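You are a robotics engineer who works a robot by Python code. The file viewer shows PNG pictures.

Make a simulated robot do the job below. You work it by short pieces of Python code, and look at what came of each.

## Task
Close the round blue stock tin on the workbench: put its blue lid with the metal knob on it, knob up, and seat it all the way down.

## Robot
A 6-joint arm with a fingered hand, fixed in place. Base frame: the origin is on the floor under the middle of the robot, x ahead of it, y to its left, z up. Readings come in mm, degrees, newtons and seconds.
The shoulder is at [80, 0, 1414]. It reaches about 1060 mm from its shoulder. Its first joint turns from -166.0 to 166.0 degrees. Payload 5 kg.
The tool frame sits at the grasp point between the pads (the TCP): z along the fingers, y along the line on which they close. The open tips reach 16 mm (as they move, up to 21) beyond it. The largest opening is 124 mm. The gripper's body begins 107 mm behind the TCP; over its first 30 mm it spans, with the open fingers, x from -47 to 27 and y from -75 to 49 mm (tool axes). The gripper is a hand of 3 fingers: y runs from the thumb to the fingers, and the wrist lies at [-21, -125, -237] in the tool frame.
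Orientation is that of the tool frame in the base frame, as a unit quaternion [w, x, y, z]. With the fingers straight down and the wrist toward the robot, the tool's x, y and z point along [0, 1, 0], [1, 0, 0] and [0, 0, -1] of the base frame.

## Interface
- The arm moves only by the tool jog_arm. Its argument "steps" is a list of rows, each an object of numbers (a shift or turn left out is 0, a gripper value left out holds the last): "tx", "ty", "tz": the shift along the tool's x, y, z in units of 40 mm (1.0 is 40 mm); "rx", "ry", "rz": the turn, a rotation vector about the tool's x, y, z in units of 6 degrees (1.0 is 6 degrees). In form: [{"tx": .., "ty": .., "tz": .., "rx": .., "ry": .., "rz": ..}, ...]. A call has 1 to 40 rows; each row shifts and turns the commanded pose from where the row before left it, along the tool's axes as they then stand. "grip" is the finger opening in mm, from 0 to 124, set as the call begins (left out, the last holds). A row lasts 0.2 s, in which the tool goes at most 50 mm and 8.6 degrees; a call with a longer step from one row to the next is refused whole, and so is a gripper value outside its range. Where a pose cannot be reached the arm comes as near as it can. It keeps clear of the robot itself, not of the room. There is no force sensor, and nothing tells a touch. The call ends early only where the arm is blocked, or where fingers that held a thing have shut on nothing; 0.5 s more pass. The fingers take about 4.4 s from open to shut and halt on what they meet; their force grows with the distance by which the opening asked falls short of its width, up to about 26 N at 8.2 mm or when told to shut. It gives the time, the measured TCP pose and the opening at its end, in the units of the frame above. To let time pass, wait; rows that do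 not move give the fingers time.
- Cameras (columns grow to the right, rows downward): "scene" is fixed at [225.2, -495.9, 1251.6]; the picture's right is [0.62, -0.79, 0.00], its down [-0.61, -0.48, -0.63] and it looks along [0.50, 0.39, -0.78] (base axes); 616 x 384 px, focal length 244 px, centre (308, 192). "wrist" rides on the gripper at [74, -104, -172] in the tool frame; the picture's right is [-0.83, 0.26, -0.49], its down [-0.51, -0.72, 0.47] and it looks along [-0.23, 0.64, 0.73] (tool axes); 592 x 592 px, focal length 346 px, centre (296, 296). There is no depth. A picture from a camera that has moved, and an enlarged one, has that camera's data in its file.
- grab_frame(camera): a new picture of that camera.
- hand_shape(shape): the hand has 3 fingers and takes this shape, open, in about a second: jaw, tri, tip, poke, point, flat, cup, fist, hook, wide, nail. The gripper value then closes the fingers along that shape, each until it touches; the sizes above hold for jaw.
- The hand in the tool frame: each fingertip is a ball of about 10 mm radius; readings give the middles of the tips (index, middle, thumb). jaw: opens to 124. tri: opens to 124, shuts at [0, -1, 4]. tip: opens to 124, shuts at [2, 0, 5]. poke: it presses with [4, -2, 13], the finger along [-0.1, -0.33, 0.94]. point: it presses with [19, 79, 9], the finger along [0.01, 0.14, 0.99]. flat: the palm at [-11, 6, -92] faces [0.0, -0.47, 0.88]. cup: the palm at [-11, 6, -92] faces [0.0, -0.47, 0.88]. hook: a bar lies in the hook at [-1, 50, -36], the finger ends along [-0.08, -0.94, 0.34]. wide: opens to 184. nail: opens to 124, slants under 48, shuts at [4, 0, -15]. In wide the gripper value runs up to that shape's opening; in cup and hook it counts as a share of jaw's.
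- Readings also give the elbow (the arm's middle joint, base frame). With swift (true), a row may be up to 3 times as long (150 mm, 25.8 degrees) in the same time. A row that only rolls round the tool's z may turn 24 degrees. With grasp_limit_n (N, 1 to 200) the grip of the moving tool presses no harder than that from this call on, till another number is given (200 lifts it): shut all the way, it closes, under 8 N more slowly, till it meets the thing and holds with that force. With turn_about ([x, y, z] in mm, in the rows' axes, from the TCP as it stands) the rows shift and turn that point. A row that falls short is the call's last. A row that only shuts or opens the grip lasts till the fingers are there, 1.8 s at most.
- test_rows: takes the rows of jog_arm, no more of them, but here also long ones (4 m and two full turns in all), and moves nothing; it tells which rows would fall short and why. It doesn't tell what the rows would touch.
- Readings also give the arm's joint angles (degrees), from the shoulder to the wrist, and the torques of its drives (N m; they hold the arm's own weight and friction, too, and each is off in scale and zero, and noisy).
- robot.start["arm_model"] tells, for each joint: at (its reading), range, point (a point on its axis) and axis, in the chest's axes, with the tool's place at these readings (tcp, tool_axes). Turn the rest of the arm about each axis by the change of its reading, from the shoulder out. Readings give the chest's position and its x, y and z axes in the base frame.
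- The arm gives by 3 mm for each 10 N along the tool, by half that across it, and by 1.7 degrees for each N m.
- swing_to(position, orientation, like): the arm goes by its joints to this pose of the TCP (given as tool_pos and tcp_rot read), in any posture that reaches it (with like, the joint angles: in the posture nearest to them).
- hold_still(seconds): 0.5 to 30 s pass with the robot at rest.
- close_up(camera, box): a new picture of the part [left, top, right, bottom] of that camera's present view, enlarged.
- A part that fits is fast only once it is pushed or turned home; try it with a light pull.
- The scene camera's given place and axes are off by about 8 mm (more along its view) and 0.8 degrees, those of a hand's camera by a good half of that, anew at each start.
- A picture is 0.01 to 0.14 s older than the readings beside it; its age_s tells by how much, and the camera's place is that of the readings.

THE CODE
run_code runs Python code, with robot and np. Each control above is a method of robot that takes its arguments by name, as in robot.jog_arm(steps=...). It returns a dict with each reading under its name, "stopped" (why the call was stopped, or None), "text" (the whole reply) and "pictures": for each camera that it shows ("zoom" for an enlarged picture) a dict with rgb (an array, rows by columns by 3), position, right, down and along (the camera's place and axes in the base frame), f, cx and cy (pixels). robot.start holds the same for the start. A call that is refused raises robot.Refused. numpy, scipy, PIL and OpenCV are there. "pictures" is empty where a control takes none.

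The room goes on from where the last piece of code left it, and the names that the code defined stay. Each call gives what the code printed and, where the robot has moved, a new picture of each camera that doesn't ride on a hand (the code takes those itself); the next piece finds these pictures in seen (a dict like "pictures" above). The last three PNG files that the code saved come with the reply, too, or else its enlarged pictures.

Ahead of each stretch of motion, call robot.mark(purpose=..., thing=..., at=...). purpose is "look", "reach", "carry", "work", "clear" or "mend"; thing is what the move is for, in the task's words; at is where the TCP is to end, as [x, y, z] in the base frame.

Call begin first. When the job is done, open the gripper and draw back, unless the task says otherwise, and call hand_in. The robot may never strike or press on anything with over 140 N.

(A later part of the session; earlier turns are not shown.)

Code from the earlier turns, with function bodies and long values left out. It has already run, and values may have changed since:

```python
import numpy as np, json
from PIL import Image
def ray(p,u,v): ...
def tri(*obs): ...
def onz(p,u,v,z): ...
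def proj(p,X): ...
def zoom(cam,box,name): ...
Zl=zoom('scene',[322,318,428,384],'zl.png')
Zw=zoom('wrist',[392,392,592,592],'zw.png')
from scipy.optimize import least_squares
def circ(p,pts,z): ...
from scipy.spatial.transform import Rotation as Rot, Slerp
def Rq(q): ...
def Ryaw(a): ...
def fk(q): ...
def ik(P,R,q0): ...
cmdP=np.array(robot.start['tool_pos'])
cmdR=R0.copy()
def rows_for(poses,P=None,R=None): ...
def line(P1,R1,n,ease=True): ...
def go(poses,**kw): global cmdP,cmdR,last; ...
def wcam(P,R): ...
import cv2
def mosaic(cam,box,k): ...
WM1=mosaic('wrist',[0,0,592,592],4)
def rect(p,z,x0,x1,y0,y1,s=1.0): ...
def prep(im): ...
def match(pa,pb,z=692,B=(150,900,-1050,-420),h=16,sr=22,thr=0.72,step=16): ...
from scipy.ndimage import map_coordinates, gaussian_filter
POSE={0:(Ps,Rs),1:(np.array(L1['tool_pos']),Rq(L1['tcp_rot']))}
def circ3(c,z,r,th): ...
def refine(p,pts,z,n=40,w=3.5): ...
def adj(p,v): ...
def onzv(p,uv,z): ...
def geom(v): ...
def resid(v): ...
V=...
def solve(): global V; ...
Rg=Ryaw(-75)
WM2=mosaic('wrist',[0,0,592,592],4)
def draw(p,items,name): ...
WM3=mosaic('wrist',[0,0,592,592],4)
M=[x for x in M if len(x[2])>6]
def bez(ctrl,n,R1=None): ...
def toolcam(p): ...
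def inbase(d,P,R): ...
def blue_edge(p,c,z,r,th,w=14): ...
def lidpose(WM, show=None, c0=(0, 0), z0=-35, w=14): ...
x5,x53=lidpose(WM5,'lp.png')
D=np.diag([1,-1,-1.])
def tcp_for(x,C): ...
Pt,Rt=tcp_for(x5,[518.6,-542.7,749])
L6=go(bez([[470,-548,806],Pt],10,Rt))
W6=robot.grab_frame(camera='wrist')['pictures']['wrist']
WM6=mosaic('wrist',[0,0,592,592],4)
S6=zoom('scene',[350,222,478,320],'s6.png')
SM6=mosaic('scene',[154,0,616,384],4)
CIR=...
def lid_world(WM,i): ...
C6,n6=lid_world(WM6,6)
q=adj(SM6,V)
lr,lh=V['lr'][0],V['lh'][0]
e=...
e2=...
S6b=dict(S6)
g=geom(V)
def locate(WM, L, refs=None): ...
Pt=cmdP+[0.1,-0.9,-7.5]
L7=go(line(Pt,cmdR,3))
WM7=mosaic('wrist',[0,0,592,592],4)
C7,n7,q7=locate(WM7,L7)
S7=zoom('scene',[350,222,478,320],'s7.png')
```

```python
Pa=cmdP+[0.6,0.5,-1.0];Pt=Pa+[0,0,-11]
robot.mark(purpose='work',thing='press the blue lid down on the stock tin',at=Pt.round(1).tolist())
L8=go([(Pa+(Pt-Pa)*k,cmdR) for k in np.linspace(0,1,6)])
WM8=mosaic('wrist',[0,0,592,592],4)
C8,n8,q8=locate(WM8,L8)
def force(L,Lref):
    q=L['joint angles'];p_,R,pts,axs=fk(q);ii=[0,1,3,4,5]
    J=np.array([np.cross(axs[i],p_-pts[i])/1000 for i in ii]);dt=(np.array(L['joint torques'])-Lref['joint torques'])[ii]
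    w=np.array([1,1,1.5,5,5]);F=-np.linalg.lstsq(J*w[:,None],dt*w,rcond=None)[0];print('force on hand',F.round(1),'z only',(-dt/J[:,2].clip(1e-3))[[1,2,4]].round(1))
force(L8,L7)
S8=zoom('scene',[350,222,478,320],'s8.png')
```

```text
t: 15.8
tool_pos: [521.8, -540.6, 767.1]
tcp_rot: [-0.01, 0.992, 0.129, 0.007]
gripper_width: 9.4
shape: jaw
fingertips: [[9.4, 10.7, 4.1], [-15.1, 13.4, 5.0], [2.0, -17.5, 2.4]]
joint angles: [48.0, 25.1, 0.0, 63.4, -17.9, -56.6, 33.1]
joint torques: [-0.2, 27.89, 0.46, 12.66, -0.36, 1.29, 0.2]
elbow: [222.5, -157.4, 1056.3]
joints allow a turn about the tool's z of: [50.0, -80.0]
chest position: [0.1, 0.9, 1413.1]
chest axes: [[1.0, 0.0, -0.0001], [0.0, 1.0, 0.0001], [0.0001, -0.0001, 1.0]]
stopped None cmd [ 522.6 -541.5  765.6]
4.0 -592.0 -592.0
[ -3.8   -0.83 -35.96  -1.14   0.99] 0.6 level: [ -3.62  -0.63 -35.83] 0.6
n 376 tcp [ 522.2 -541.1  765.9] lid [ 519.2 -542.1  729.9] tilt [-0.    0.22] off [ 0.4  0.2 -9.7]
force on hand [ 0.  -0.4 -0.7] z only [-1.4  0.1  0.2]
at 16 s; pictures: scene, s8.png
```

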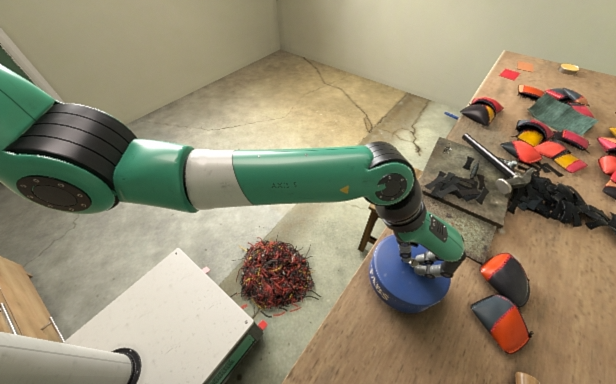

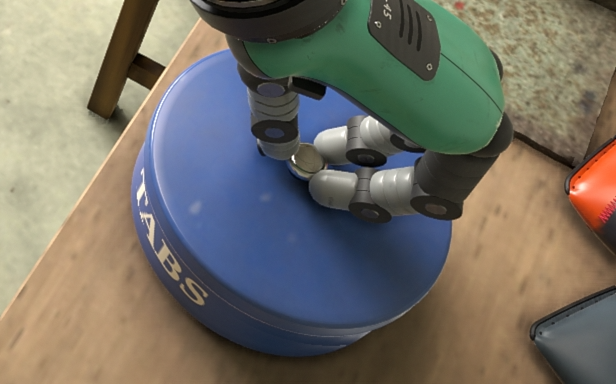

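```python
Pt=cmdP+[-0.2,-0.1,-13]
robot.mark(purpose='work',thing='press the blue lid down on the stock tin',at=Pt.round(1).tolist())
L9=go(line(Pt,cmdR,6,ease=False))
WM9=mosaic('wrist',[0,0,592,592],4)
C9,n9,q9=locate(WM9,L9);force(L9,L8)
lidpose(WM9,'lp.png',z0=-33,w=20)
S9=zoom('scene',[350,222,478,320],'s9.png')
```

```text
t: 17.4
tool_pos: [522.9, -542.2, 762.0]
tcp_rot: [-0.009, 0.992, 0.129, 0.008]
gripper_width: 9.4
shape: jaw
fingertips: [[8.3, 9.6, 3.5], [-15.1, 11.9, 4.0], [1.6, -18.2, 4.1]]
joint angles: [48.1, 25.4, 0.0, 62.0, -18.1, -55.6, 33.4]
joint torques: [-0.42, 21.43, 0.4, 6.34, -0.08, 1.53, 0.23]
elbow: [224.4, -161.4, 1055.9]
joints allow a turn about the tool's z of: [50.0, -80.0]
chest position: [-1.3, 0.2, 1413.4]
chest axes: [[1.0, 0.0, 0.0005], [0.0, 1.0, -0.0005], [-0.0005, 0.0005, 1.0]]
stopped None cmd [ 522.4 -541.6  752.6]
4.0 -592.0 -592.0
[ -4.28  -0.6  -34.61   0.8    1.15] 0.65 level: [ -4.42  -0.11 -34.92] 0.76
n 369 tcp [ 522.2 -542.6  761. ] lid [ 518.6 -543.7  726.3] tilt [ 0.56 -1.57] off [ -0.1  -1.3 -13.3]
force on hand [-6.   8.3 19. ] z only [ 9.3 13.  -2.1]
[ -4.54  -0.54 -34.54   1.96  -1.  ] 1.04 level: [ -4.74  -0.45 -34.99] 1.19
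at 17 s; pictures: scene, lp.png, s9.png
```

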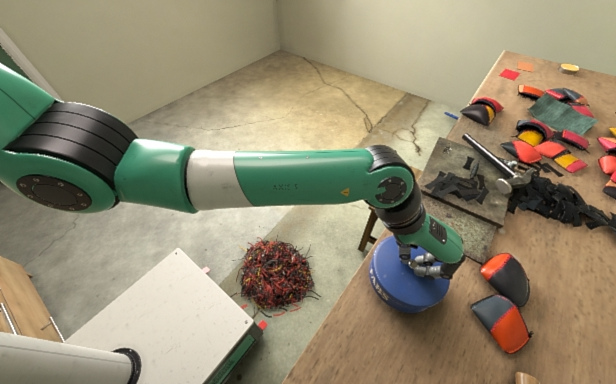

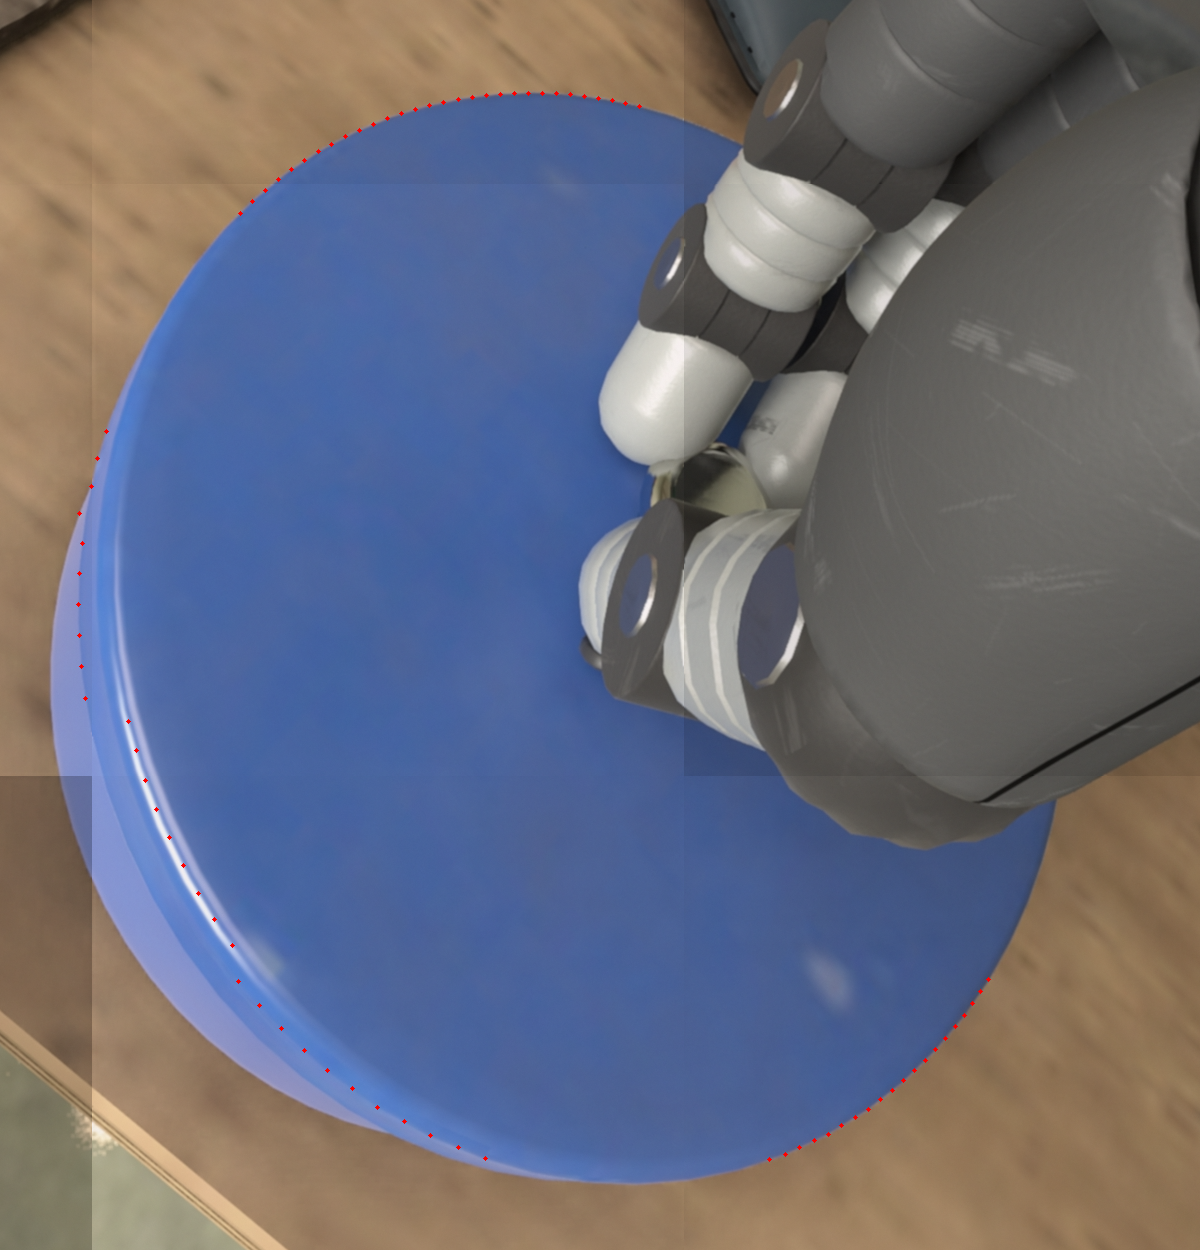

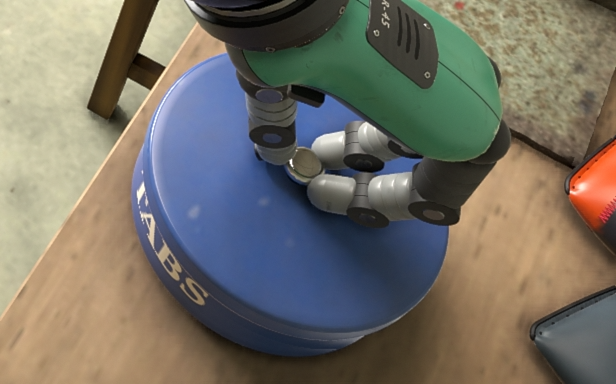

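```python
Pt=cmdP+[0,0,-9]
robot.mark(purpose='work',thing='press the blue lid down on the stock tin',at=Pt.round(1).tolist())
L10=go(line(Pt,cmdR,4,ease=False))
WM10=mosaic('wrist',[0,0,592,592],4)
C10,n10,q10=locate(WM10,L10);force(L10,L8)
S10=zoom('scene',[350,222,478,320],'s10.png')
def shift(A,Bp,box,sr=14):
    g=lambda z:cv2.GaussianBlur(z['rgb'][...,0].astype(np.float32),(0,0),1)
    x0,y0,x1,y1=box;r=cv2.matchTemplate(g(Bp)[y0-sr:y1+sr,x0-sr:x1+sr],g(A)[y0:y1,x0:x1],cv2.TM_CCOEFF_NORMED)
    j,i=np.unravel_index(r[1:-1,1:-1].argmax(),(2*sr-1,2*sr-1));j+=1;i+=1
    return np.round([i-sr+0.5*(r[j,i-1]-r[j,i+1])/(r[j,i-1]-2*r[j,i]+r[j,i+1]),j-sr+0.5*(r[j-1,i]-r[j+1,i])/(r[j-1,i]-2*r[j,i]+r[j+1,i]),r[j,i]],2)
bx=dict(spot1=(184,201,205,223),spot2=(253,193,274,213),text=(178,285,208,310),tinbot=(270,346,335,364))
for Sx in (S8,S10):print({k:shift(S9,Sx,b).tolist() for k,b in bx.items()})
```

```text
t: 18.5
tool_pos: [523.4, -542.1, 760.0]
tcp_rot: [-0.008, 0.992, 0.128, 0.008]
gripper_width: 10.1
shape: jaw
fingertips: [[8.3, 9.6, 3.5], [-15.8, 12.3, 3.6], [0.7, -18.8, 2.9]]
joint angles: [48.1, 25.6, 0.0, 61.5, -18.3, -55.1, 33.8]
joint torques: [-2.04, 13.62, 0.41, 0.73, 1.0, 1.05, 0.25]
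elbow: [222.0, -160.1, 1056.2]
joints allow a turn about the tool's z of: [50.0, -70.0]
chest position: [-1.1, 1.3, 1414.0]
chest axes: [[1.0, 0.0, 0.0009], [0.0, 1.0, -0.0009], [-0.0009, 0.0009, 1.0]]
stopped None cmd [ 522.4 -541.6  743.6]
4.0 -592.0 -592.0
[ -4.62  -0.44 -34.43  -0.9    3.73] 0.64 level: [ -4.77   0.25 -34.66] 0.8
n 361 tcp [ 523.1 -542.9  759.7] lid [ 519.3 -543.9  725.2] tilt [2.5  0.89] off [  0.5  -1.6 -14.4]
force on hand [-11.   10.1  33.9] z only [20.4 24.6  2.1]
{'spot1': [1.31, -4.32, 0.99], 'spot2': [1.9, -4.38, 0.99], 'text': [-0.37, 0.38, 0.98], 'tinbot': [-1.02, 0.3, 0.87]}
{'spot1': [0.18, 0.12, 1.0], 'spot2': [0.34, -0.04, 0.99], 'text': [0.21, -0.18, 1.0], 'tinbot': [0.29, 0.1, 1.0]}
at 19 s; pictures: scene, s10.png
```

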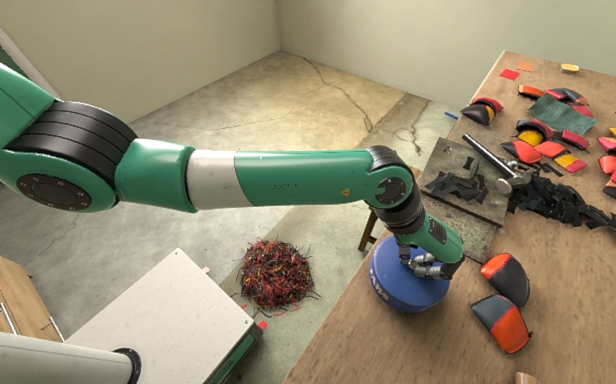

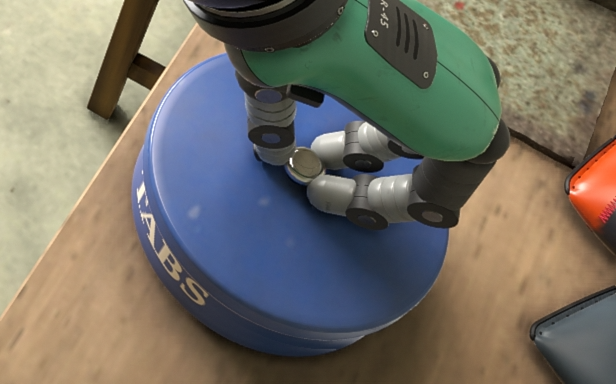

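```python
Pt=np.array([522.5,-541.8,767.0])
robot.mark(purpose='work',thing='light pull on the blue lid to check that it holds',at=Pt.round(1).tolist())
L11=go(line(Pt,cmdR,6))
force(L11,L8)
S11=zoom('scene',[350,222,478,320],'s11.png')
print({k:shift(S10,S11,b).tolist() for k,b in bx.items()})
```

```text
t: 20.2
tool_pos: [522.9, -540.8, 767.4]
tcp_rot: [-0.01, 0.991, 0.13, 0.007]
gripper_width: 6.1
shape: jaw
fingertips: [[8.8, 5.5, 2.9], [-15.6, 11.0, 4.8], [2.2, -10.5, 2.0]]
joint angles: [48.0, 25.1, 0.0, 63.7, -17.8, -56.8, 33.0]
joint torques: [1.04, 27.56, 0.48, 11.88, -0.67, 1.1, 0.08]
elbow: [220.5, -156.2, 1055.2]
joints allow a turn about the tool's z of: [50.0, -80.0]
chest position: [-0.6, -0.9, 1413.6]
chest axes: [[1.0, 0.0, 0.0], [0.0, 1.0, 0.0001], [0.0, -0.0001, 1.0]]
stopped None cmd [ 522.5 -541.8  767. ]
force on hand [1.1 1.2 1.3] z only [0.5 1.6 1.7]
{'spot1': [0.77, 0.19, 0.99], 'spot2': [0.79, 0.24, 0.98], 'text': [0.26, -0.08, 0.99], 'tinbot': [0.42, 0.81, 0.99]}
at 20 s; pictures: scene, s11.png
```

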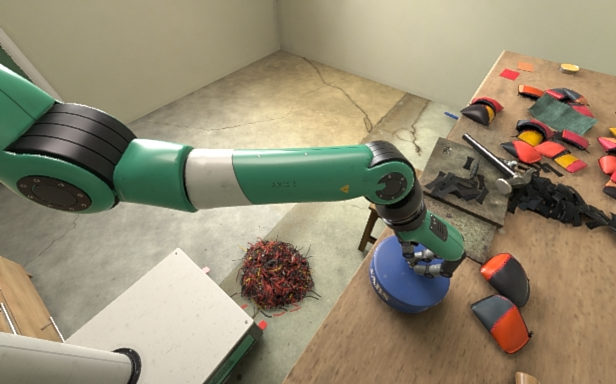

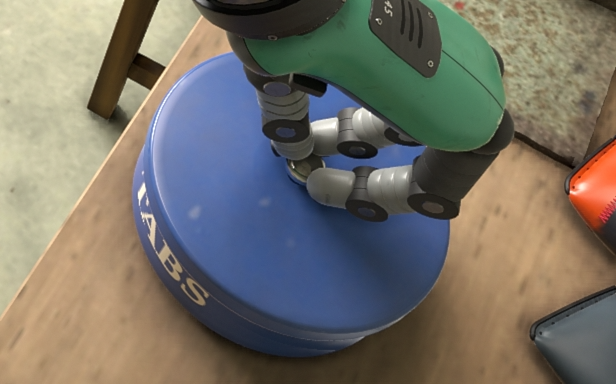

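```python
WM11=mosaic('wrist',[0,0,592,592],4)
C11,n11,q11=locate(WM11,L11)
def blob(p,u,v,r):
    im=p['rgb'][...,0].astype(float)
    for _ in range(3):
        u0,v0=int(round(u)),int(round(v));s=gaussian_filter(im[v0-r:v0+r+1,u0-r:u0+r+1],1);Y,X=np.mgrid[-r:r+1,-r:r+1]
        ring=(np.hypot(X,Y)>r*0.8)&(np.hypot(X,Y)<=r);A=np.stack([X,Y,np.ones_like(X)],-1)
        s=s-A@np.linalg.lstsq(A[ring],s[ring],rcond=None)[0];s=np.clip(s-0.35*s[np.hypot(X,Y)<r*.7].max(),0,None)*(np.hypot(X,Y)<r)
        u,v=u0+(s*X).sum()/s.sum(),v0+(s*Y).sum()/s.sum()
    return u+.5,v+.5
for nm,Sx,q in (('6',S6,adj(WM6,V)),('7',S7,q7),('8',S8,q8),('9',S9,q9),('10',S10,q10),('11',S11,q11)):
    Sx['id']='S';sa=adj(Sx,V);g0={'6':(204,198),'7':(201,206),'8':(196,208)}.get(nm,(194,212))
    us=blob(sa,*g0,12);z0={'6':764,'7':757,'8':746}.get(nm,742)
    uw=blob(q,*proj(q,onz(sa,*us,z0)),50);X,e=tri((sa,*us),(q,*uw));print(nm,X.round(2),np.round(e,2))
# the same spot while the lid lay on the bench
qa=[adj(W,V) for W in (WM1,WM2,WM3)]
o=[(qa[2],*blob(qa[2],339*4,488*4,50))];X0=onz(*o[0],696);o.append((qa[1],*blob(qa[1],*proj(qa[1],X0),42)));print(tri(*o))
za=adj(Zl,V);o=[(za,*blob(za,484,269,22))];X0=onz(*o[0],696)
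for q in qa:o.append((q,*blob(q,*proj(q,X0),26)))
print(tri(*o),V['zt'],V['zt']+V['th'])
Image.fromarray(WM11['rgb'][1000:2250,500:1700]).save('w11.png')
Sa=zoom('scene',[362,262,442,318],'sa.png')
Image.fromarray(Sa['rgb']).resize((1232,768),Image.BICUBIC).save('sa.png')
```

```text
4.0 -592.0 -592.0
[ -4.6   -1.61 -36.88  -3.37  -1.55] 1.1 level: [ -3.53  -1.79 -36.83] 1.28
n 356 tcp [ 523.1 -540.7  767.2] lid [ 519.5 -542.7  730.2] tilt [-3.09  1.7 ] off [ 0.8 -0.4 -9.4]
6 [ 464.71 -507.55  765.96] [0.07 0.07]
7 [ 464.07 -509.47  758.6 ] [0.08 0.08]
8 [ 466.53 -506.68  747.59] [0.06 0.06]
9 [ 465.77 -507.28  743.52] [0.06 0.06]
10 [ 465.81 -507.37  743.51] [0.06 0.06]
11 [ 465.88 -507.68  743.48] [0.06 0.06]
(array([ 255.04966202, -548.92674968,  696.54818796]), [np.float64(0.05775959368968187), np.float64(0.05775959369002213)])
(array([ 360.96512051, -614.3170274 ,  697.45480214]), [np.float64(0.006696884804577102), np.float64(0.04775968141808879), np.float64(0.13730222663732683), np.float64(0.14346620757341422)]) [680.43073816] [739.59605643]
at 20 s; pictures: w11.png, sa.png
```

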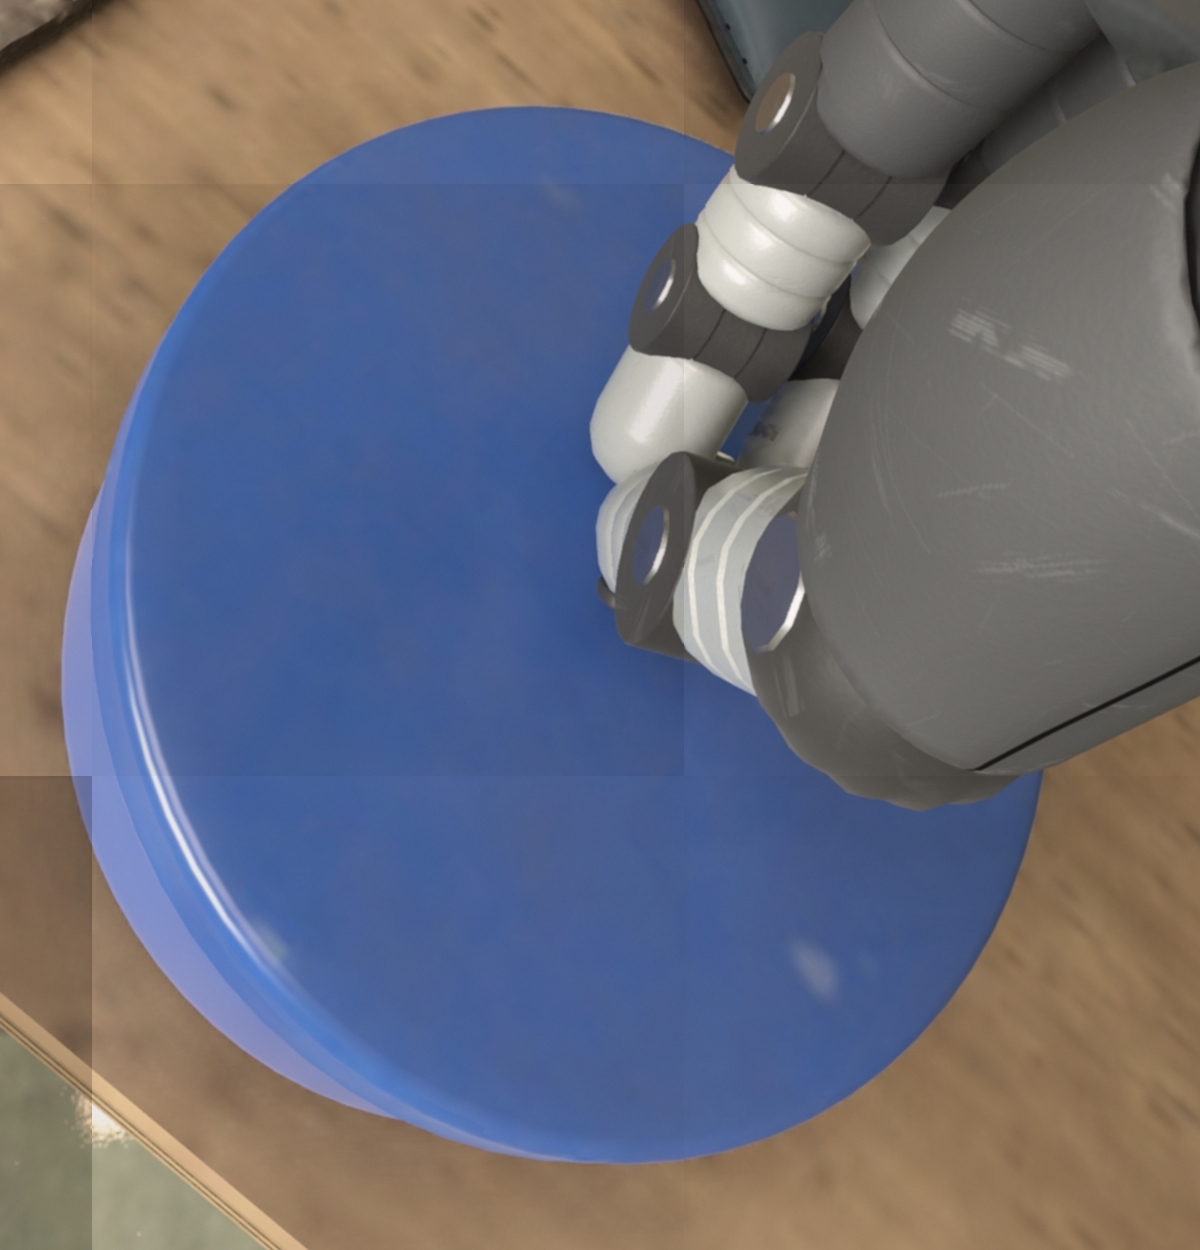

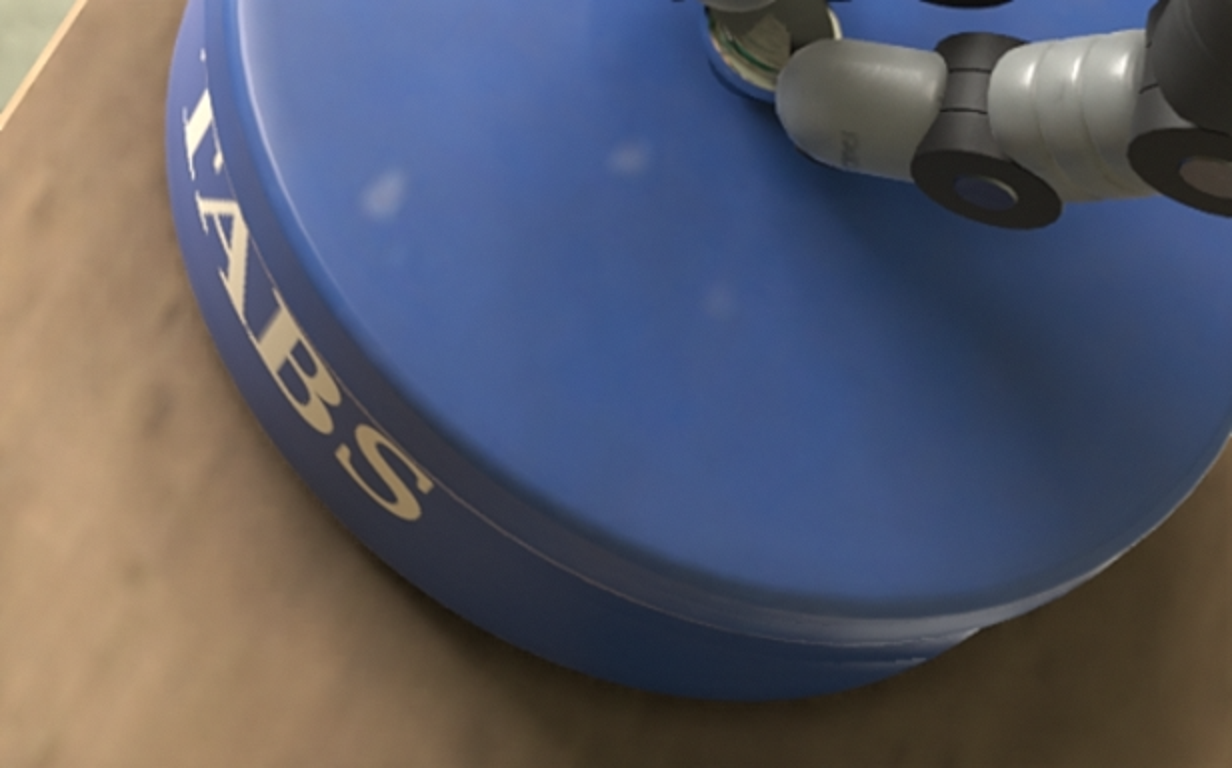

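```python
zt=V['zt'][0];tc_=V['tin'];tr=V['tr'][0]+0.4
def fitc(P,r): 
    s=least_squares(lambda c:np.linalg.norm(P[:,:2]-c,axis=1)-r,tc_,loss='soft_l1',f_scale=0.15);return s.x,s.fun.std()
ST=(('6',S6,adj(WM6,V),765.96),('7',S7,q7,758.6),('8',S8,q8,747.59),('9',S9,q9,743.52),('10',S10,q10,743.51),('11',S11,q11,743.48))
rad=lambda a,b,n:np.radians(np.linspace(a,b,n))
for nm,Sx,q,ztop in ST:
    sa=adj(Sx,V)
    Pw=onzv(q,blue_edge(q,tc_,zt+1.4,tr,rad(40,95,40),7),zt+1.4);Psn=onzv(sa,blue_edge(sa,tc_,zt+1.4,tr,rad(110,235,60),4),zt+1.4)
    ct,e1=fitc(np.r_[Pw,Psn],tr);zl=ztop-3.2
    Pl=np.r_[onzv(q,blue_edge(q,tc_,zl,80,rad(-52,0,40),14),zl),onzv(q,blue_edge(q,tc_,zl,80,rad(135,170,30),16),zl)]
    cl,e2=fitc(Pl,80.0)
    s1=onz(q,*blob(q,*proj(q,[465.5,-507.8,ztop]),50),ztop);s2=onz(q,*blob(q,1058,1183,30),ztop)
    print(nm,'tin',ct.round(2),round(e1,2),'lid',cl.round(2),round(e2,2),'rel',(cl-ct).round(2),'spots mid-tin',((s1+s2)[:2]/2-ct).round(2),'yaw',np.degrees(np.arctan2(*(s2-s1)[1::-1])).round(2),'len',np.linalg.norm(s2-s1).round(2),'text',shift(S9,Sx,(160,280,205,312),6))
```

```text
6 tin [ 518.97 -542.3 ] 0.12 lid [ 518.55 -541.35] 0.06 rel [-0.42  0.94] spots mid-tin [-2.48  0.28] yaw -33.6 len 124.28 text [-0.35  0.36  0.99]
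7 tin [ 518.96 -542.27] 0.11 lid [ 517.99 -543.33] 0.07 rel [-0.98 -1.06] spots mid-tin [-3.61 -1.73] yaw -33.91 len 123.54 text [-0.35  0.36  0.99]
8 tin [ 518.98 -542.3 ] 0.12 lid [ 519.13 -542.25] 0.06 rel [0.14 0.05] spots mid-tin [-2.64 -0.42] yaw -35.85 len 122.87 text [-0.36  0.37  0.99]
9 tin [ 519.08 -542.4 ] 0.11 lid [ 518.69 -542.54] 0.04 rel [-0.39 -0.14] spots mid-tin [-3.01 -0.9 ] yaw -35.57 len 123.66 text [-0.01  0.02  1.  ]
10 tin [ 519.18 -542.49] 0.12 lid [ 518.74 -542.64] 0.04 rel [-0.43 -0.15] spots mid-tin [-2.29 -0.99] yaw -35.22 len 125.02 text [ 0.2  -0.16  1.  ]
11 tin [ 519.17 -542.93] 0.13 lid [ 518.77 -543.08] 0.04 rel [-0.39 -0.15] spots mid-tin [-2.58 -0.99] yaw -35.51 len 124.57 text [1.1  0.59 0.99]
at 20 s; pictures: none, as the robot has not moved
```

```python
Pe=np.array([515,-470,890.])
robot.mark(purpose='clear',thing='blue lid on the stock tin',at=Pe.tolist())
P0=cmdP.copy()
L12=go([(P0,cmdR)]*3+bez([P0+[0,0,80],Pe],9,Rg),grip=70)
WM12=mosaic('wrist',[0,0,592,592],4)
Image.fromarray(robot.grab_frame(camera='wrist')['pictures']['wrist']['rgb']).save('w12.png')
S12=zoom('scene',[350,222,478,320],'s12.png');S12['id']='S'
print({k:shift(S11,S12,b).tolist() for k,b in bx.items()})
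S12b=dict(S12);S12b.update(rgb=cv2.resize(S12['rgb'],None,fx=2,fy=2,interpolation=cv2.INTER_CUBIC),f=S12['f']*2,cx=S12['cx']*2,cy=S12['cy']*2)
c=np.array([518.8,-543.0]);draw(S12b,[(c,726.2,80.2),(c,740.4,80),(c,757,10.3)],'d1.png')
```

```text
t: 24.4
tool_pos: [515.5, -468.0, 889.5]
tcp_rot: [0.0, 0.992, 0.129, 0.002]
gripper_width: 68.0
shape: jaw
fingertips: [[7.7, 42.8, 4.3], [-16.4, 43.5, 5.0], [0.1, -45.7, 2.7]]
joint angles: [42.7, 17.6, 0.0, 93.9, -19.0, -79.6, 30.6]
joint torques: [-0.31, 24.19, 0.43, 11.57, -0.49, 1.14, 0.1]
elbow: [201.5, -111.4, 1029.2]
joints allow a turn about the tool's z of: [110.0, -150.0]
chest position: [-0.7, -0.8, 1413.6]
chest axes: [[1.0, 0.0, 0.0], [0.0, 1.0, 0.0], [0.0, 0.0, 1.0]]
stopped None cmd [ 515. -470.  890.]
4.0 -592.0 -592.0
{'spot1': [0.11, 0.05, 1.0], 'spot2': [0.44, 0.19, 0.97], 'text': [-0.2, 0.23, 1.0], 'tinbot': [0.08, 0.25, 0.99]}
at 24 s; pictures: scene, w12.png, s12.png, d1.png
```

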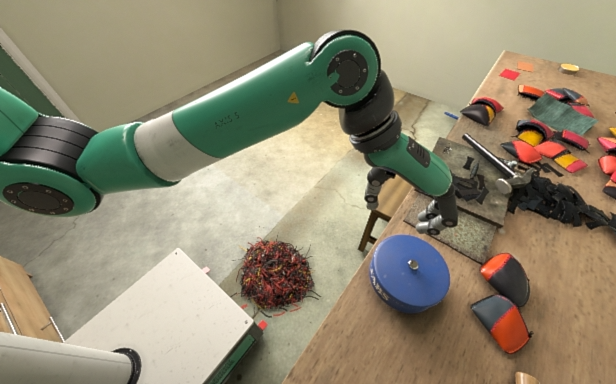

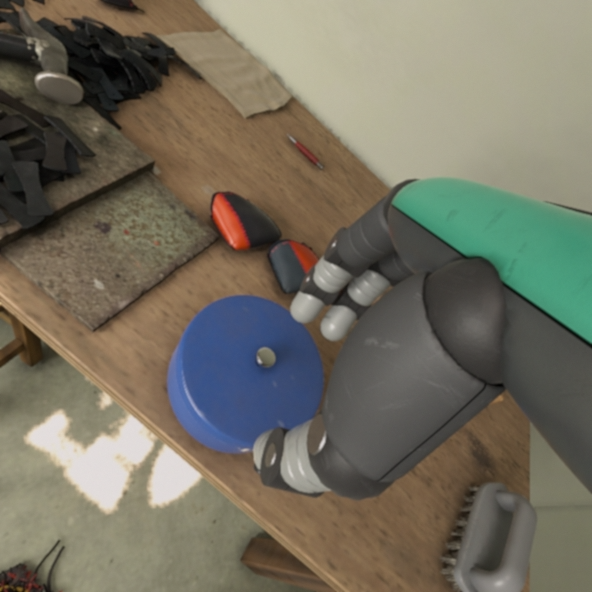

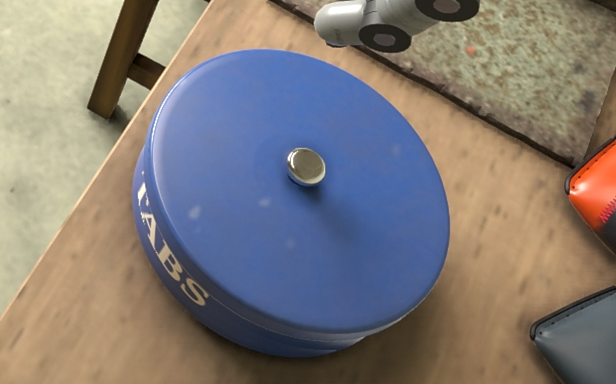

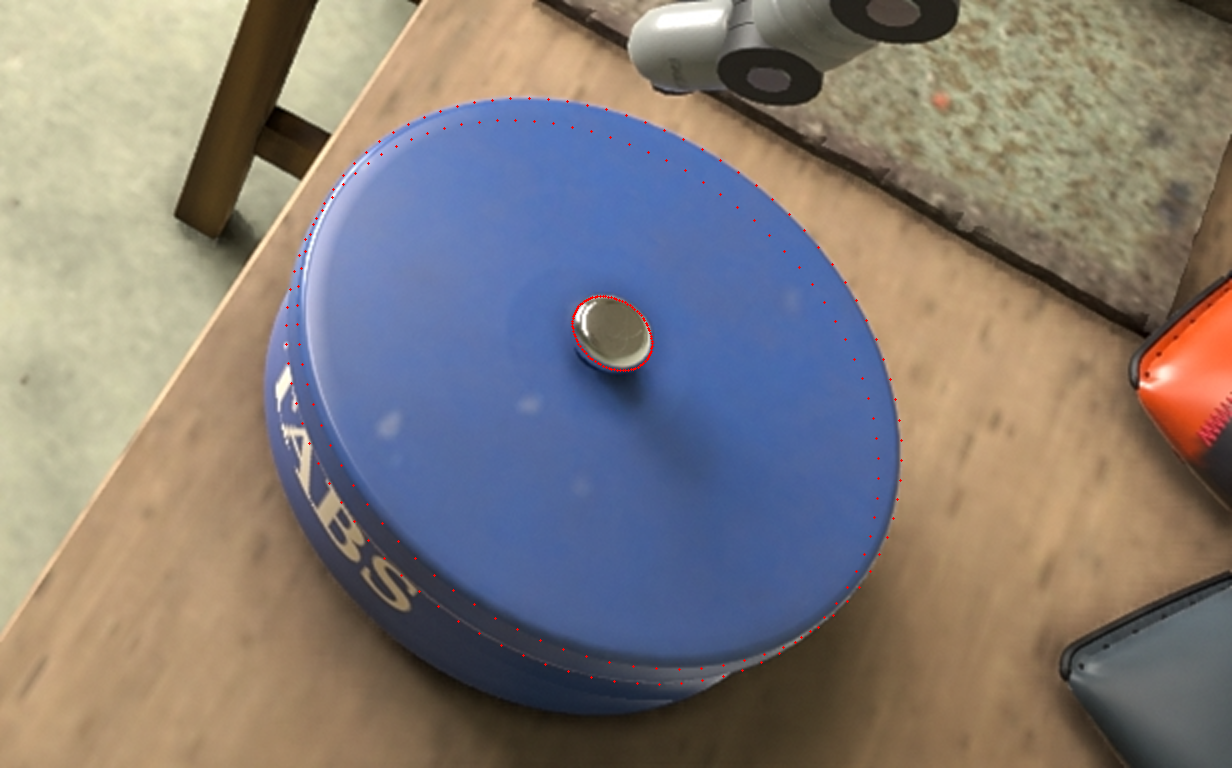

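Request:
hand_in()

```text
Handed in.
```

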